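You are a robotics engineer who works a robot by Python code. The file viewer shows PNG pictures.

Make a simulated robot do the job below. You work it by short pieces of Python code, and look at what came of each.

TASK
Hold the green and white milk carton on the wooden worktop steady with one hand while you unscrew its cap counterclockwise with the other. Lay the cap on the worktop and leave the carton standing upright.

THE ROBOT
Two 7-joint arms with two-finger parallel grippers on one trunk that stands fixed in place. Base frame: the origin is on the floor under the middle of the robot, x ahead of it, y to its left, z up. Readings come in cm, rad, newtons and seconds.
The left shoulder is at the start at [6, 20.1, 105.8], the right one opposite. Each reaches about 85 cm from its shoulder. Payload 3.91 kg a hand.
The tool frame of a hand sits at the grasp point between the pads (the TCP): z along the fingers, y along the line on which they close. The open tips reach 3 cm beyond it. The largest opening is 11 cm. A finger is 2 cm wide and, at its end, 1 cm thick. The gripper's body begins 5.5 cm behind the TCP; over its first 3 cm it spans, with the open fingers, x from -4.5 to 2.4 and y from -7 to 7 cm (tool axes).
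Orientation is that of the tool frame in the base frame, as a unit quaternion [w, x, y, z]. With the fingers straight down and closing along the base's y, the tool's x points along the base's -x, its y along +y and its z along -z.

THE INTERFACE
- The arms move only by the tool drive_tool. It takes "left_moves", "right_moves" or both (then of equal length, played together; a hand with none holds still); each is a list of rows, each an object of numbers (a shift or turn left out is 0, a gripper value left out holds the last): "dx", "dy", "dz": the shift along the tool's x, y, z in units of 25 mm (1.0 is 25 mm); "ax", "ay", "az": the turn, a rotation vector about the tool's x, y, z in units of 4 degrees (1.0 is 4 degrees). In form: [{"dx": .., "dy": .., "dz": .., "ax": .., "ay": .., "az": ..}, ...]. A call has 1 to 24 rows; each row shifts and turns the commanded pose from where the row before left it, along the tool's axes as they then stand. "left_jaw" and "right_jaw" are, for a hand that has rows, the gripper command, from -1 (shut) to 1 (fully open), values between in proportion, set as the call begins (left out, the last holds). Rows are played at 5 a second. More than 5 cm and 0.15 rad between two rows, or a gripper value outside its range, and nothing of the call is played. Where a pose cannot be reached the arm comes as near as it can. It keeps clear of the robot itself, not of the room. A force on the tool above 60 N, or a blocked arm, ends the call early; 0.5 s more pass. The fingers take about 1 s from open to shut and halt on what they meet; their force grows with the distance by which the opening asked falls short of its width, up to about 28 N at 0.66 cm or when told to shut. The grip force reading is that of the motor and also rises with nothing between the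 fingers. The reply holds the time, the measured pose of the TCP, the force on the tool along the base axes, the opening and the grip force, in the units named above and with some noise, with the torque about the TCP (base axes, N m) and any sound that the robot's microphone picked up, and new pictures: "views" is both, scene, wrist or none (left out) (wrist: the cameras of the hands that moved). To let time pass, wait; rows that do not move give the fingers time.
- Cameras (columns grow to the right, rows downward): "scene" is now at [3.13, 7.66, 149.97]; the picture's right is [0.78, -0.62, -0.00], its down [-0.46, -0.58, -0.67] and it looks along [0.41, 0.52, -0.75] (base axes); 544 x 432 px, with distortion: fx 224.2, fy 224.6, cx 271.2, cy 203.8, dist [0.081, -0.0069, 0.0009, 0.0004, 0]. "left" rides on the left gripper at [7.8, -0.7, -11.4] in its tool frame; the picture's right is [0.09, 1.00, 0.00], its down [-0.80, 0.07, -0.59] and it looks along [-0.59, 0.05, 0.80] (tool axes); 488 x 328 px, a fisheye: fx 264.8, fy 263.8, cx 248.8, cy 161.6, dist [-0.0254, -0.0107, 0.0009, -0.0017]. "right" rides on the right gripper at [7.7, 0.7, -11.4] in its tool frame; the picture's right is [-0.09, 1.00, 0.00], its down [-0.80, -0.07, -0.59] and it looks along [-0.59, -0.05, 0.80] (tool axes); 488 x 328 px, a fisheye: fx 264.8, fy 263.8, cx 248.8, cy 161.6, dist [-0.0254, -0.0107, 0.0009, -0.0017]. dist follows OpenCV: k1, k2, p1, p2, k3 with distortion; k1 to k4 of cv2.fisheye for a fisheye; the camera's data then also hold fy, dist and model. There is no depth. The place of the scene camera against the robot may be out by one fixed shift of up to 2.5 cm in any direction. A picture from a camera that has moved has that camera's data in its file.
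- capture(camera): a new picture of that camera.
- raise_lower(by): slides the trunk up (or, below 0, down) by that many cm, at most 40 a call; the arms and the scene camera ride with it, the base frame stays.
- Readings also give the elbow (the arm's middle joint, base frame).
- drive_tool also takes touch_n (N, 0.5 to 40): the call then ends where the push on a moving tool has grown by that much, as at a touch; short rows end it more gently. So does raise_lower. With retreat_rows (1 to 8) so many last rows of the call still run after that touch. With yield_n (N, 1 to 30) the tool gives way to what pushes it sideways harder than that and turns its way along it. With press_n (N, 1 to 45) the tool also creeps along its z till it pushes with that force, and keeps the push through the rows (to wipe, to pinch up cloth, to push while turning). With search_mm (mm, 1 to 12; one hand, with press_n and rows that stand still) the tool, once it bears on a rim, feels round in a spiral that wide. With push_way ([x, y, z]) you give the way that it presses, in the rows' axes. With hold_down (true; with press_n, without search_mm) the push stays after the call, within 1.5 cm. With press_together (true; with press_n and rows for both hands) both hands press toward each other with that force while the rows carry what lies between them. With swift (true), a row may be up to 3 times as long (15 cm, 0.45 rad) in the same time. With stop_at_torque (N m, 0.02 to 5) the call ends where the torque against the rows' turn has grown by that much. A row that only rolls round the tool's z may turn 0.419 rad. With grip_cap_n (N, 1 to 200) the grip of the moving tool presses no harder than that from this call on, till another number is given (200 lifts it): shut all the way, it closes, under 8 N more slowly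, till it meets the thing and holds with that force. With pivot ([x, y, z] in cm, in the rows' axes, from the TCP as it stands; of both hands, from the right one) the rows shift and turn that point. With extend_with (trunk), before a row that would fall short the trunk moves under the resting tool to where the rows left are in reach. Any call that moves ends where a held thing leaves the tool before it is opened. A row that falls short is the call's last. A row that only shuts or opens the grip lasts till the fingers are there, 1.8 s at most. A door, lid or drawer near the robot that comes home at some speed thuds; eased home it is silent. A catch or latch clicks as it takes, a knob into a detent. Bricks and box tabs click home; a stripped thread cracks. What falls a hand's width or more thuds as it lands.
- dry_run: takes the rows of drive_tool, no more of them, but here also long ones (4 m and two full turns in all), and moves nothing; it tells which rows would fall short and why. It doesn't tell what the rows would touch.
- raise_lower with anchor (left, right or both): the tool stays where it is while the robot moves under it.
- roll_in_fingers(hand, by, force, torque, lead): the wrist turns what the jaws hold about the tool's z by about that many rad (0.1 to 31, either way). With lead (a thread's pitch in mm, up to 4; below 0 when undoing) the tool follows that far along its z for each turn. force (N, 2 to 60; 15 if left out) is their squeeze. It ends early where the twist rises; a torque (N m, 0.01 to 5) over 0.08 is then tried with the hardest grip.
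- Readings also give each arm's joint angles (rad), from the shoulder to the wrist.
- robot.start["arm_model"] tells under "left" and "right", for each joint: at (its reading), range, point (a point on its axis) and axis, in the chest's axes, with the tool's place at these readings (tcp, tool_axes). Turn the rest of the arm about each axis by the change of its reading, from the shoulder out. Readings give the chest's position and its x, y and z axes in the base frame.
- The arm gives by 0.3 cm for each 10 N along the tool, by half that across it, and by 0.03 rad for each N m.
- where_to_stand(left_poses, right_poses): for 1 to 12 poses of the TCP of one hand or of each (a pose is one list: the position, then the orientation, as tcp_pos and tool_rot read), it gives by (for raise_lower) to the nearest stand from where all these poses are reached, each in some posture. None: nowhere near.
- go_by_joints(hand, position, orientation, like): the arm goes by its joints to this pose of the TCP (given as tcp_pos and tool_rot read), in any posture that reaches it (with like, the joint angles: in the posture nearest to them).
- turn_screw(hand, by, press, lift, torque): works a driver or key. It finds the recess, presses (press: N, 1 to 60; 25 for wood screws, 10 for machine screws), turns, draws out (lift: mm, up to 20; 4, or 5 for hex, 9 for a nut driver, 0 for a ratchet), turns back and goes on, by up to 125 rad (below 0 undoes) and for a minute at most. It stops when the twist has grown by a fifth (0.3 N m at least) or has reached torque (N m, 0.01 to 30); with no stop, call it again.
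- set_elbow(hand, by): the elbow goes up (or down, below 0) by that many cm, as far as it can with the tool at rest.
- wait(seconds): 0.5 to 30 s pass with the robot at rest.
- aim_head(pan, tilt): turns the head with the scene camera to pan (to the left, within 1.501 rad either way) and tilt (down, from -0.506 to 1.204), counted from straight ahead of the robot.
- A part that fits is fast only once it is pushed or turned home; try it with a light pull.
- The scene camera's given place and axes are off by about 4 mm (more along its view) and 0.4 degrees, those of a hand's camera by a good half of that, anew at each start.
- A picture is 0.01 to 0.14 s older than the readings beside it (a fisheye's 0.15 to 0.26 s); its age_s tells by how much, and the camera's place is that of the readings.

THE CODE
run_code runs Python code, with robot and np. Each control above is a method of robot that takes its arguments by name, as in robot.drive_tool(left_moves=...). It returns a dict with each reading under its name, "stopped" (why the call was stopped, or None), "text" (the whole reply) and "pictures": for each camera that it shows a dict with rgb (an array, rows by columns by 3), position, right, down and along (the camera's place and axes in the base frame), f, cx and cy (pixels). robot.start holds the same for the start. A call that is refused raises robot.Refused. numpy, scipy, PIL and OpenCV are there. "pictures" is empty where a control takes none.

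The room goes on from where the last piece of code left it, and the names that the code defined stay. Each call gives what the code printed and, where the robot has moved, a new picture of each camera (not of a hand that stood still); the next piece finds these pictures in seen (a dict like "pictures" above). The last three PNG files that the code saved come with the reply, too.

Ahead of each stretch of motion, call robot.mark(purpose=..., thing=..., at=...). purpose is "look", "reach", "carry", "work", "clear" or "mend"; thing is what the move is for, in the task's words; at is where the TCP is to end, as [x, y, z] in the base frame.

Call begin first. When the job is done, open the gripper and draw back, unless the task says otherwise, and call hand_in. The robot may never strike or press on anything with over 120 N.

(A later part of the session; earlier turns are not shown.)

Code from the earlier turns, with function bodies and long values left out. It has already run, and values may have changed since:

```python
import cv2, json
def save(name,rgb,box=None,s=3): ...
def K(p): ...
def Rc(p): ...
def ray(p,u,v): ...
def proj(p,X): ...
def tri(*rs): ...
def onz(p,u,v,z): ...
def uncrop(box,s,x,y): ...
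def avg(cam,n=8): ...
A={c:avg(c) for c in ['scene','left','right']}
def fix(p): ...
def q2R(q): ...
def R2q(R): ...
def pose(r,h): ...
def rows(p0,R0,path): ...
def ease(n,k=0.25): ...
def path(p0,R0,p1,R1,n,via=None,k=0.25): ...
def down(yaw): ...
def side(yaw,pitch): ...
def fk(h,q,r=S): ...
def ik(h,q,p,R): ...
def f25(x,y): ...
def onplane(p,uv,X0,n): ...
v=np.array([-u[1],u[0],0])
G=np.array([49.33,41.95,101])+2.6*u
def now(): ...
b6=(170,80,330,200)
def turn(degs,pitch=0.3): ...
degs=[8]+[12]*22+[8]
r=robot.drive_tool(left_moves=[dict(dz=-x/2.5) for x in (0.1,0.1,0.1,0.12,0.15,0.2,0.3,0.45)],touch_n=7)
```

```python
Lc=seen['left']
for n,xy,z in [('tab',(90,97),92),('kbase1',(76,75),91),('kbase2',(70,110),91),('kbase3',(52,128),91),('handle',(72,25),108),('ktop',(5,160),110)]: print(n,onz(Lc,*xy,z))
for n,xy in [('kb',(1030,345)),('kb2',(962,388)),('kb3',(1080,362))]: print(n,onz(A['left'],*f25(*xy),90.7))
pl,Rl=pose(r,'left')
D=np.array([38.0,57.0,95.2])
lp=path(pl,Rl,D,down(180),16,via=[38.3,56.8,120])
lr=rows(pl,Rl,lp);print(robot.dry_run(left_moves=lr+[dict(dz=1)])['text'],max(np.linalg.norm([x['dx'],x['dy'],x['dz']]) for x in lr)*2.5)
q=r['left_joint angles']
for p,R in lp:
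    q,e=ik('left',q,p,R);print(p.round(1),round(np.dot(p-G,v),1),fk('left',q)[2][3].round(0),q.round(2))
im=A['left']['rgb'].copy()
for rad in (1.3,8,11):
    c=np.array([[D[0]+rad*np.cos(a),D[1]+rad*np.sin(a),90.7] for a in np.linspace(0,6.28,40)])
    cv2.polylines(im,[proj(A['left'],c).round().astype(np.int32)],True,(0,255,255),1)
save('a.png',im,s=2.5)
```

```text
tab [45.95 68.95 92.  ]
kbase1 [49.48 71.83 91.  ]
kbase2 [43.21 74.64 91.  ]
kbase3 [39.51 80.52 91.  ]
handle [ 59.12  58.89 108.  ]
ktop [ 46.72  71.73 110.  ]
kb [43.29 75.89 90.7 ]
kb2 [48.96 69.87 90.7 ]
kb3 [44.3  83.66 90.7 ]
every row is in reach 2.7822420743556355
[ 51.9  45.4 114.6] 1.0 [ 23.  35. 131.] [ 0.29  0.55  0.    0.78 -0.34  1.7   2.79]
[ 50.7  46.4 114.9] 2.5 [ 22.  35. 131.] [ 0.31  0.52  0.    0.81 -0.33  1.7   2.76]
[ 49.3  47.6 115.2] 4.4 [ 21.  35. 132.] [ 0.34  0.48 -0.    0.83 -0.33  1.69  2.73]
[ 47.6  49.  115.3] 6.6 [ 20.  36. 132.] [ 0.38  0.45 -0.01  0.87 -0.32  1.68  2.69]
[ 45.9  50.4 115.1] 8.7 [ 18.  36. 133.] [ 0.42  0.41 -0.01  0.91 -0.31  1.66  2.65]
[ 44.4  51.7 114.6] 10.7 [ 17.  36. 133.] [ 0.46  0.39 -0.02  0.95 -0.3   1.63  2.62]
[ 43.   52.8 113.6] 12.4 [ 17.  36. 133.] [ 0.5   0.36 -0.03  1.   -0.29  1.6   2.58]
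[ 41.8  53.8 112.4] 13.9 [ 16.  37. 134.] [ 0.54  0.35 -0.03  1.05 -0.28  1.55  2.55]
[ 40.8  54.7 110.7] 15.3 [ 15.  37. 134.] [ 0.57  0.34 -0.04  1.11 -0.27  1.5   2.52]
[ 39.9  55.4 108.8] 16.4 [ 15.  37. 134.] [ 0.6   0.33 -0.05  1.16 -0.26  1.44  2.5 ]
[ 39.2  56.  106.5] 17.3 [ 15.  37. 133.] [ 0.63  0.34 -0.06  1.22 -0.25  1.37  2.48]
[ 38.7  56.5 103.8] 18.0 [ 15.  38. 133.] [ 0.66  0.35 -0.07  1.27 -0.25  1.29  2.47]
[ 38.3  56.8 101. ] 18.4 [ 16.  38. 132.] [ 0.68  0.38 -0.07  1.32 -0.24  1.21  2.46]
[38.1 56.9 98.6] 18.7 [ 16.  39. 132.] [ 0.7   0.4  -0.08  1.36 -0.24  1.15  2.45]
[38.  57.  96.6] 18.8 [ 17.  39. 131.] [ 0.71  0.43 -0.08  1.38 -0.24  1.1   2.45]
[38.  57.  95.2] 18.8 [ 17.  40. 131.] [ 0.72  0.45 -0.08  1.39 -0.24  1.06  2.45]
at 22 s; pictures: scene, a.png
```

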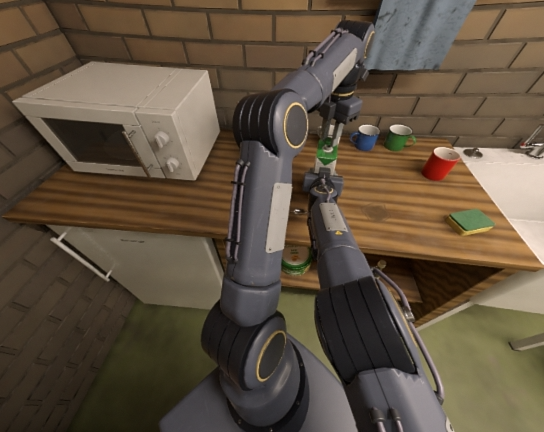

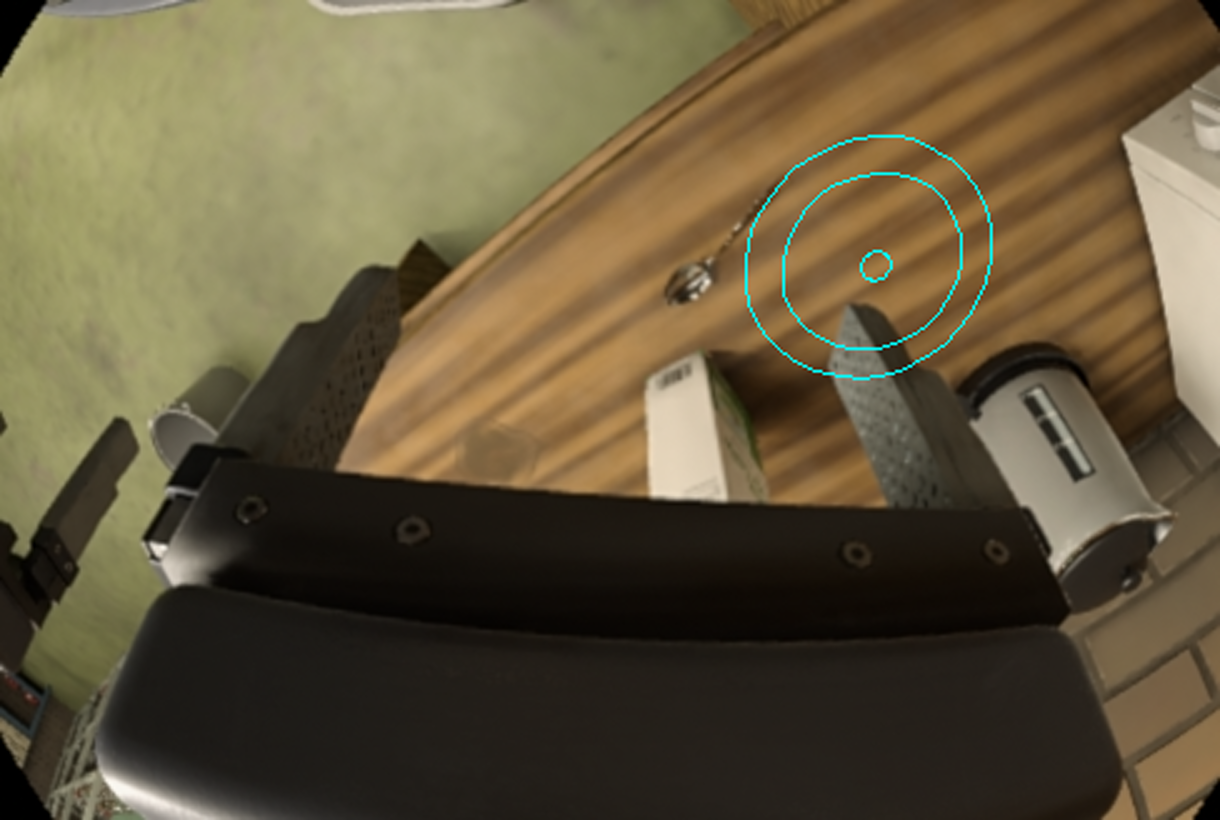

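```python
robot.mark(purpose='carry',thing='cap',at=[38.0,57.0,93.6])
r=robot.drive_tool(left_moves=lr)
print(r['stopped'],r['left_tcp_pos'],r['left_wrist_force'],r['left_opening'])
if not r['stopped']:
    r=robot.drive_tool(left_moves=[dict(dz=x/2.5) for x in [0.4,0.3,0.3]+[0.2]*9],touch_n=3)
print(r['text'])
save('a.png',avg('left',3)['rgb'],b6,s=7)
```

```text
None [38.0, 57.1, 95.28] [0.5, 0.2, 0.1] 2.62
clock: 28.8
left_tcp_pos: [38.06, 57.3, 92.97]
left_tool_rot: [0.0, 1.0, 0.0, 0.0]
left_wrist_force: [0.0, 0.3, 0.5]
left_wrist_torque: [0.02, -0.01, 0.0]
left_opening: 2.62
left_grasp_force: 28.4
left_joint angles: [0.745, 0.478, -0.061, 1.419, -0.255, 1.004, 2.457]
left_elbow: [17.3, 40.63, 130.42]
right_tcp_pos: [51.35, 43.64, 100.71]
right_tool_rot: [0.54, -0.276, 0.771, 0.193]
right_wrist_force: [0.6, -0.7, 0.3]
right_wrist_torque: [-0.02, 0.08, -0.01]
right_opening: 6.03
right_grasp_force: 13.7
right_joint angles: [-1.248, 1.511, -0.611, 0.831, -1.103, 0.14, 1.641]
right_elbow: [16.6, 9.31, 118.62]
left joints allow a turn about the tool's z of: [5.934, -1.047]
trunk travel left (down, up): [-50.3, 8.7]
chest position: [0.11, 0.25, 105.86]
chest axes: [[1.0, 0.0, -0.0016], [0.0, 1.0, -0.0024], [0.0016, 0.0024, 1.0]]
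head pan, tilt: [0.899, 0.84]
stopped in row 11 (left hand): the force on the tool changed by as much as was asked; the commanded pose now lies on the row's line, as far along as the tool got
at 29 s; pictures: scene, left, a.png
```

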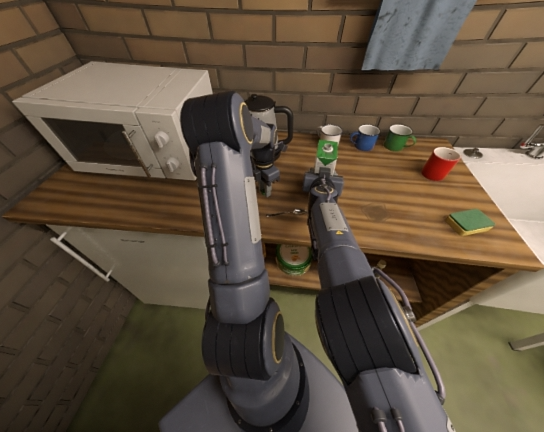

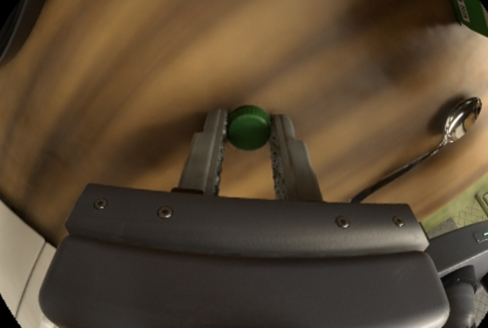

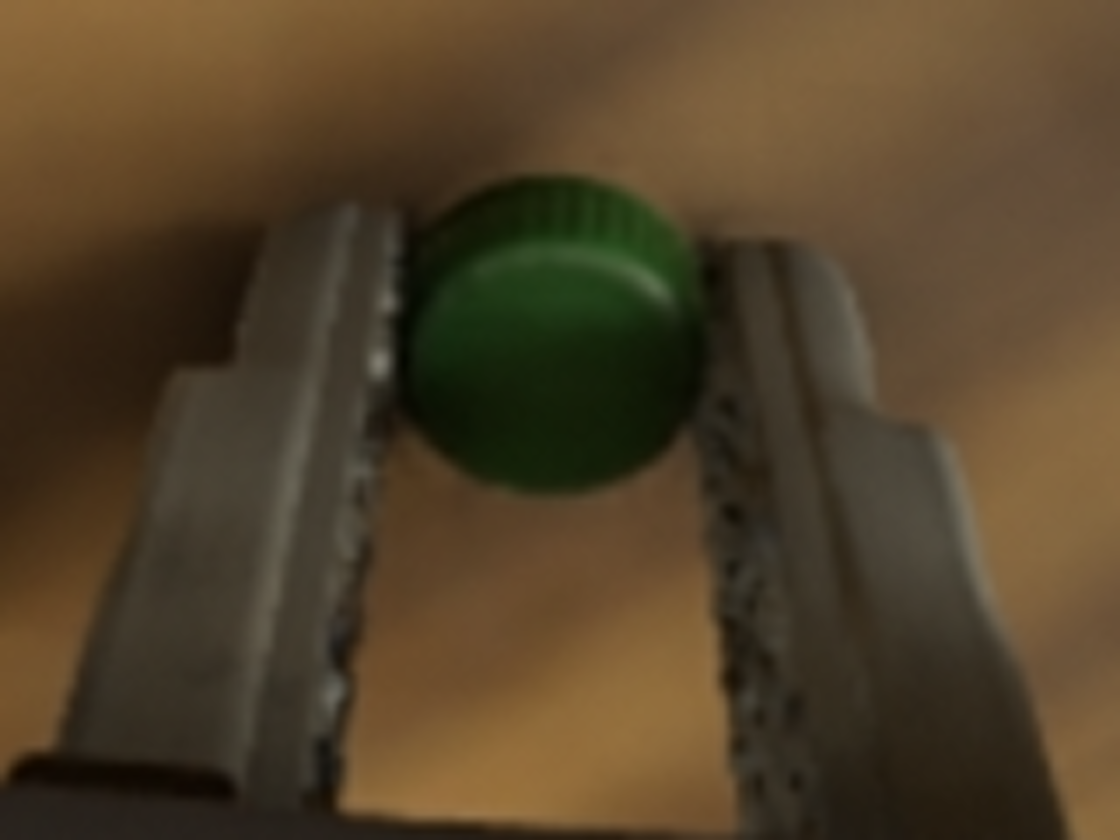

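```python
pl,Rl=pose(r,'left');pr,Rr=pose(r,'right')
Lend=pl+np.array([-3,0,16]);Rend=pr-13*Rr.apply([0,0,1])
lr=rows(pl,Rl,path(pl,Rl,Lend,Rl,9,via=pl+[0,0,8]));rr=rows(pr,Rr,path(pr,Rr,Rend,Rr,9))
d=robot.dry_run(left_moves=lr,right_moves=rr)['text'];print(d);assert 'every row' in d
robot.mark(purpose='clear',thing='cap and milk carton',at=[float(x) for x in Lend])
r=robot.drive_tool(left_moves=[{}],right_moves=[{}],left_jaw=-0.05,right_jaw=0.75)
print(r['left_opening'],r['right_opening'],r['stopped'])
assert r['left_opening']>4 and r['right_opening']>8
r=robot.drive_tool(left_moves=lr,right_moves=rr)
print(r['text'])
E={c:avg(c,4) for c in ['scene','left','right']}
save('a.png',E['scene']['rgb'],(230,100,390,240),s=6);save('b.png',E['left']['rgb'],s=2.5)
```

```text
every row is in reach
5.21 9.63 None
clock: 33.5
left_tcp_pos: [34.81, 57.03, 109.3]
left_tool_rot: [0.001, 1.0, 0.0, 0.0]
left_wrist_force: [-0.3, 0.5, -0.3]
left_wrist_torque: [0.0, 0.0, -0.04]
left_opening: 5.21
left_grasp_force: 0.0
left_joint angles: [0.677, 0.234, -0.08, 1.264, -0.237, 1.405, 2.398]
left_elbow: [12.18, 36.08, 134.83]
right_tcp_pos: [42.0, 35.74, 105.26]
right_tool_rot: [0.539, -0.277, 0.771, 0.194]
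right_wrist_force: [0.4, 0.4, 0.3]
right_wrist_torque: [0.0, 0.02, -0.02]
right_opening: 9.63
right_grasp_force: 0.1
right_joint angles: [-1.63, 1.279, -0.86, 1.456, 0.162, -0.124, 0.572]
right_elbow: [4.12, 6.88, 126.15]
left joints allow a turn about the tool's z of: [5.585, -0.524]
right joints allow a turn about the tool's z of: [5.236, 0.0]
trunk travel left (down, up): [-50.3, 8.7]
chest position: [0.12, 0.15, 105.89]
chest axes: [[1.0, 0.0, -0.001], [0.0, 1.0, -0.0022], [0.001, 0.0022, 1.0]]
head pan, tilt: [0.899, 0.84]
at 34 s; pictures: scene, right, left, a.png, b.png
```

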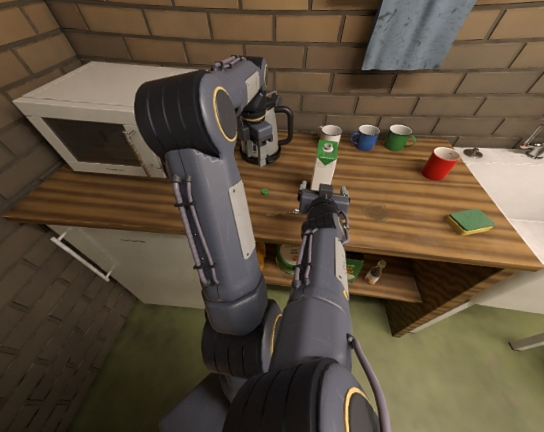

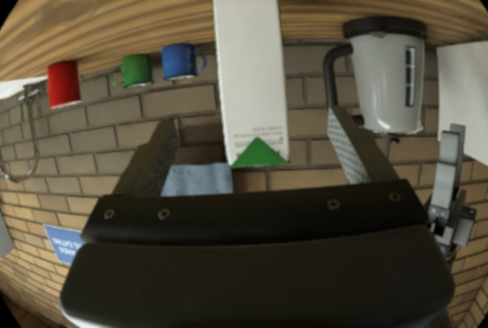

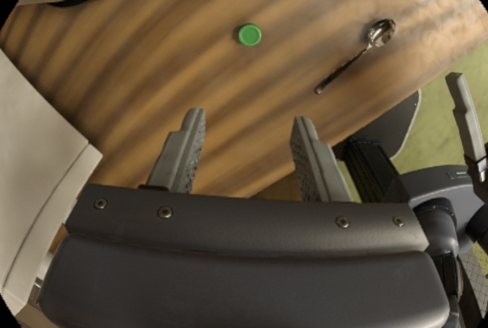

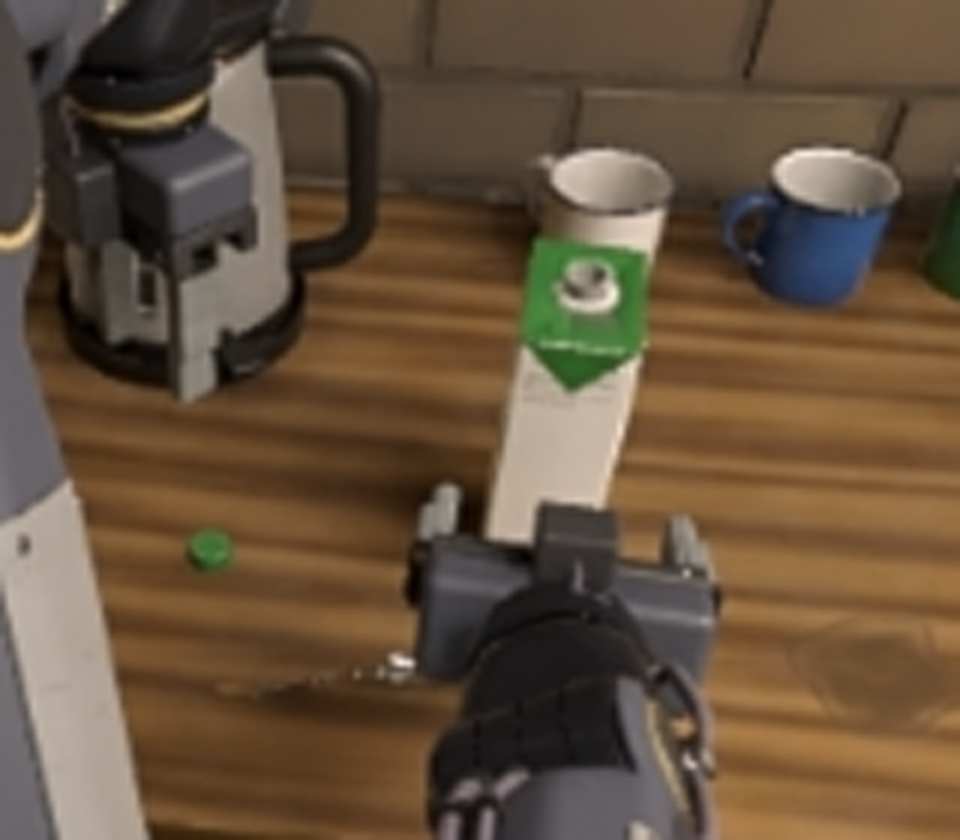

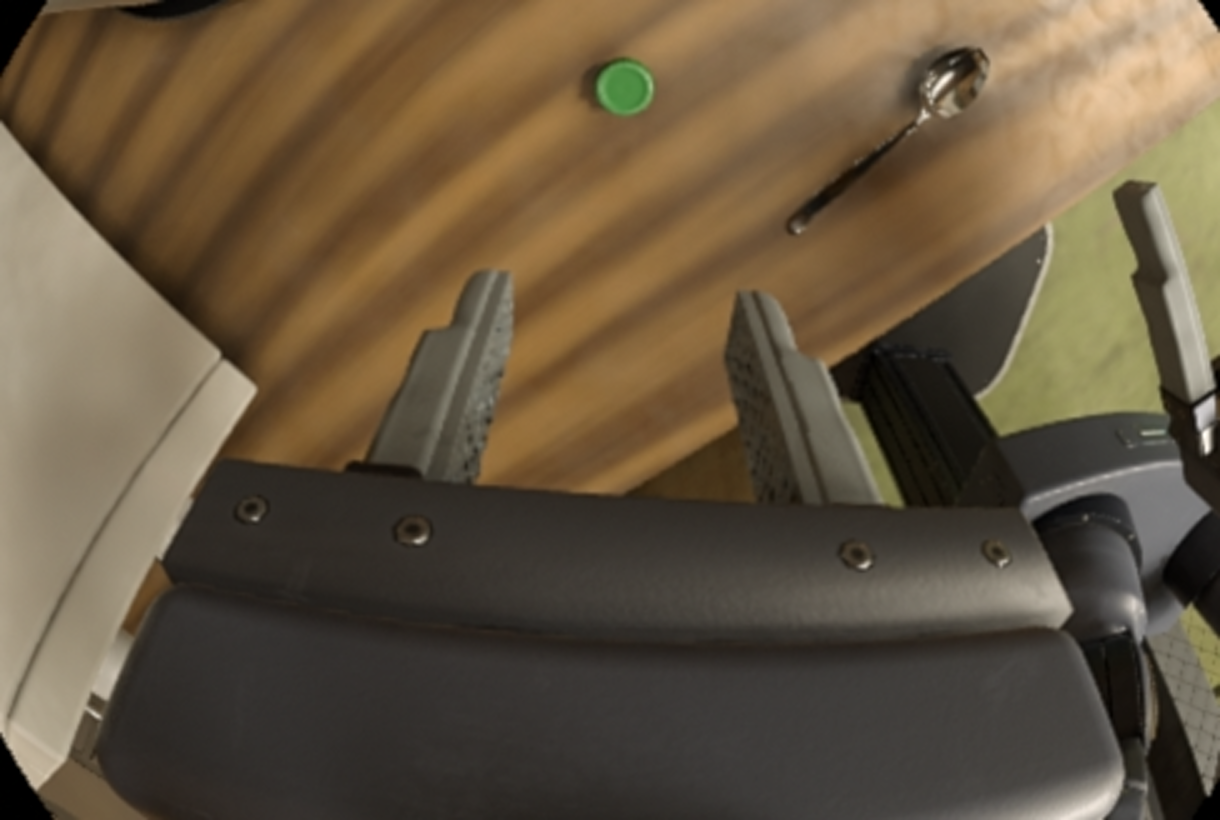

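Request:
hand_in()

```text
Handed in.
```

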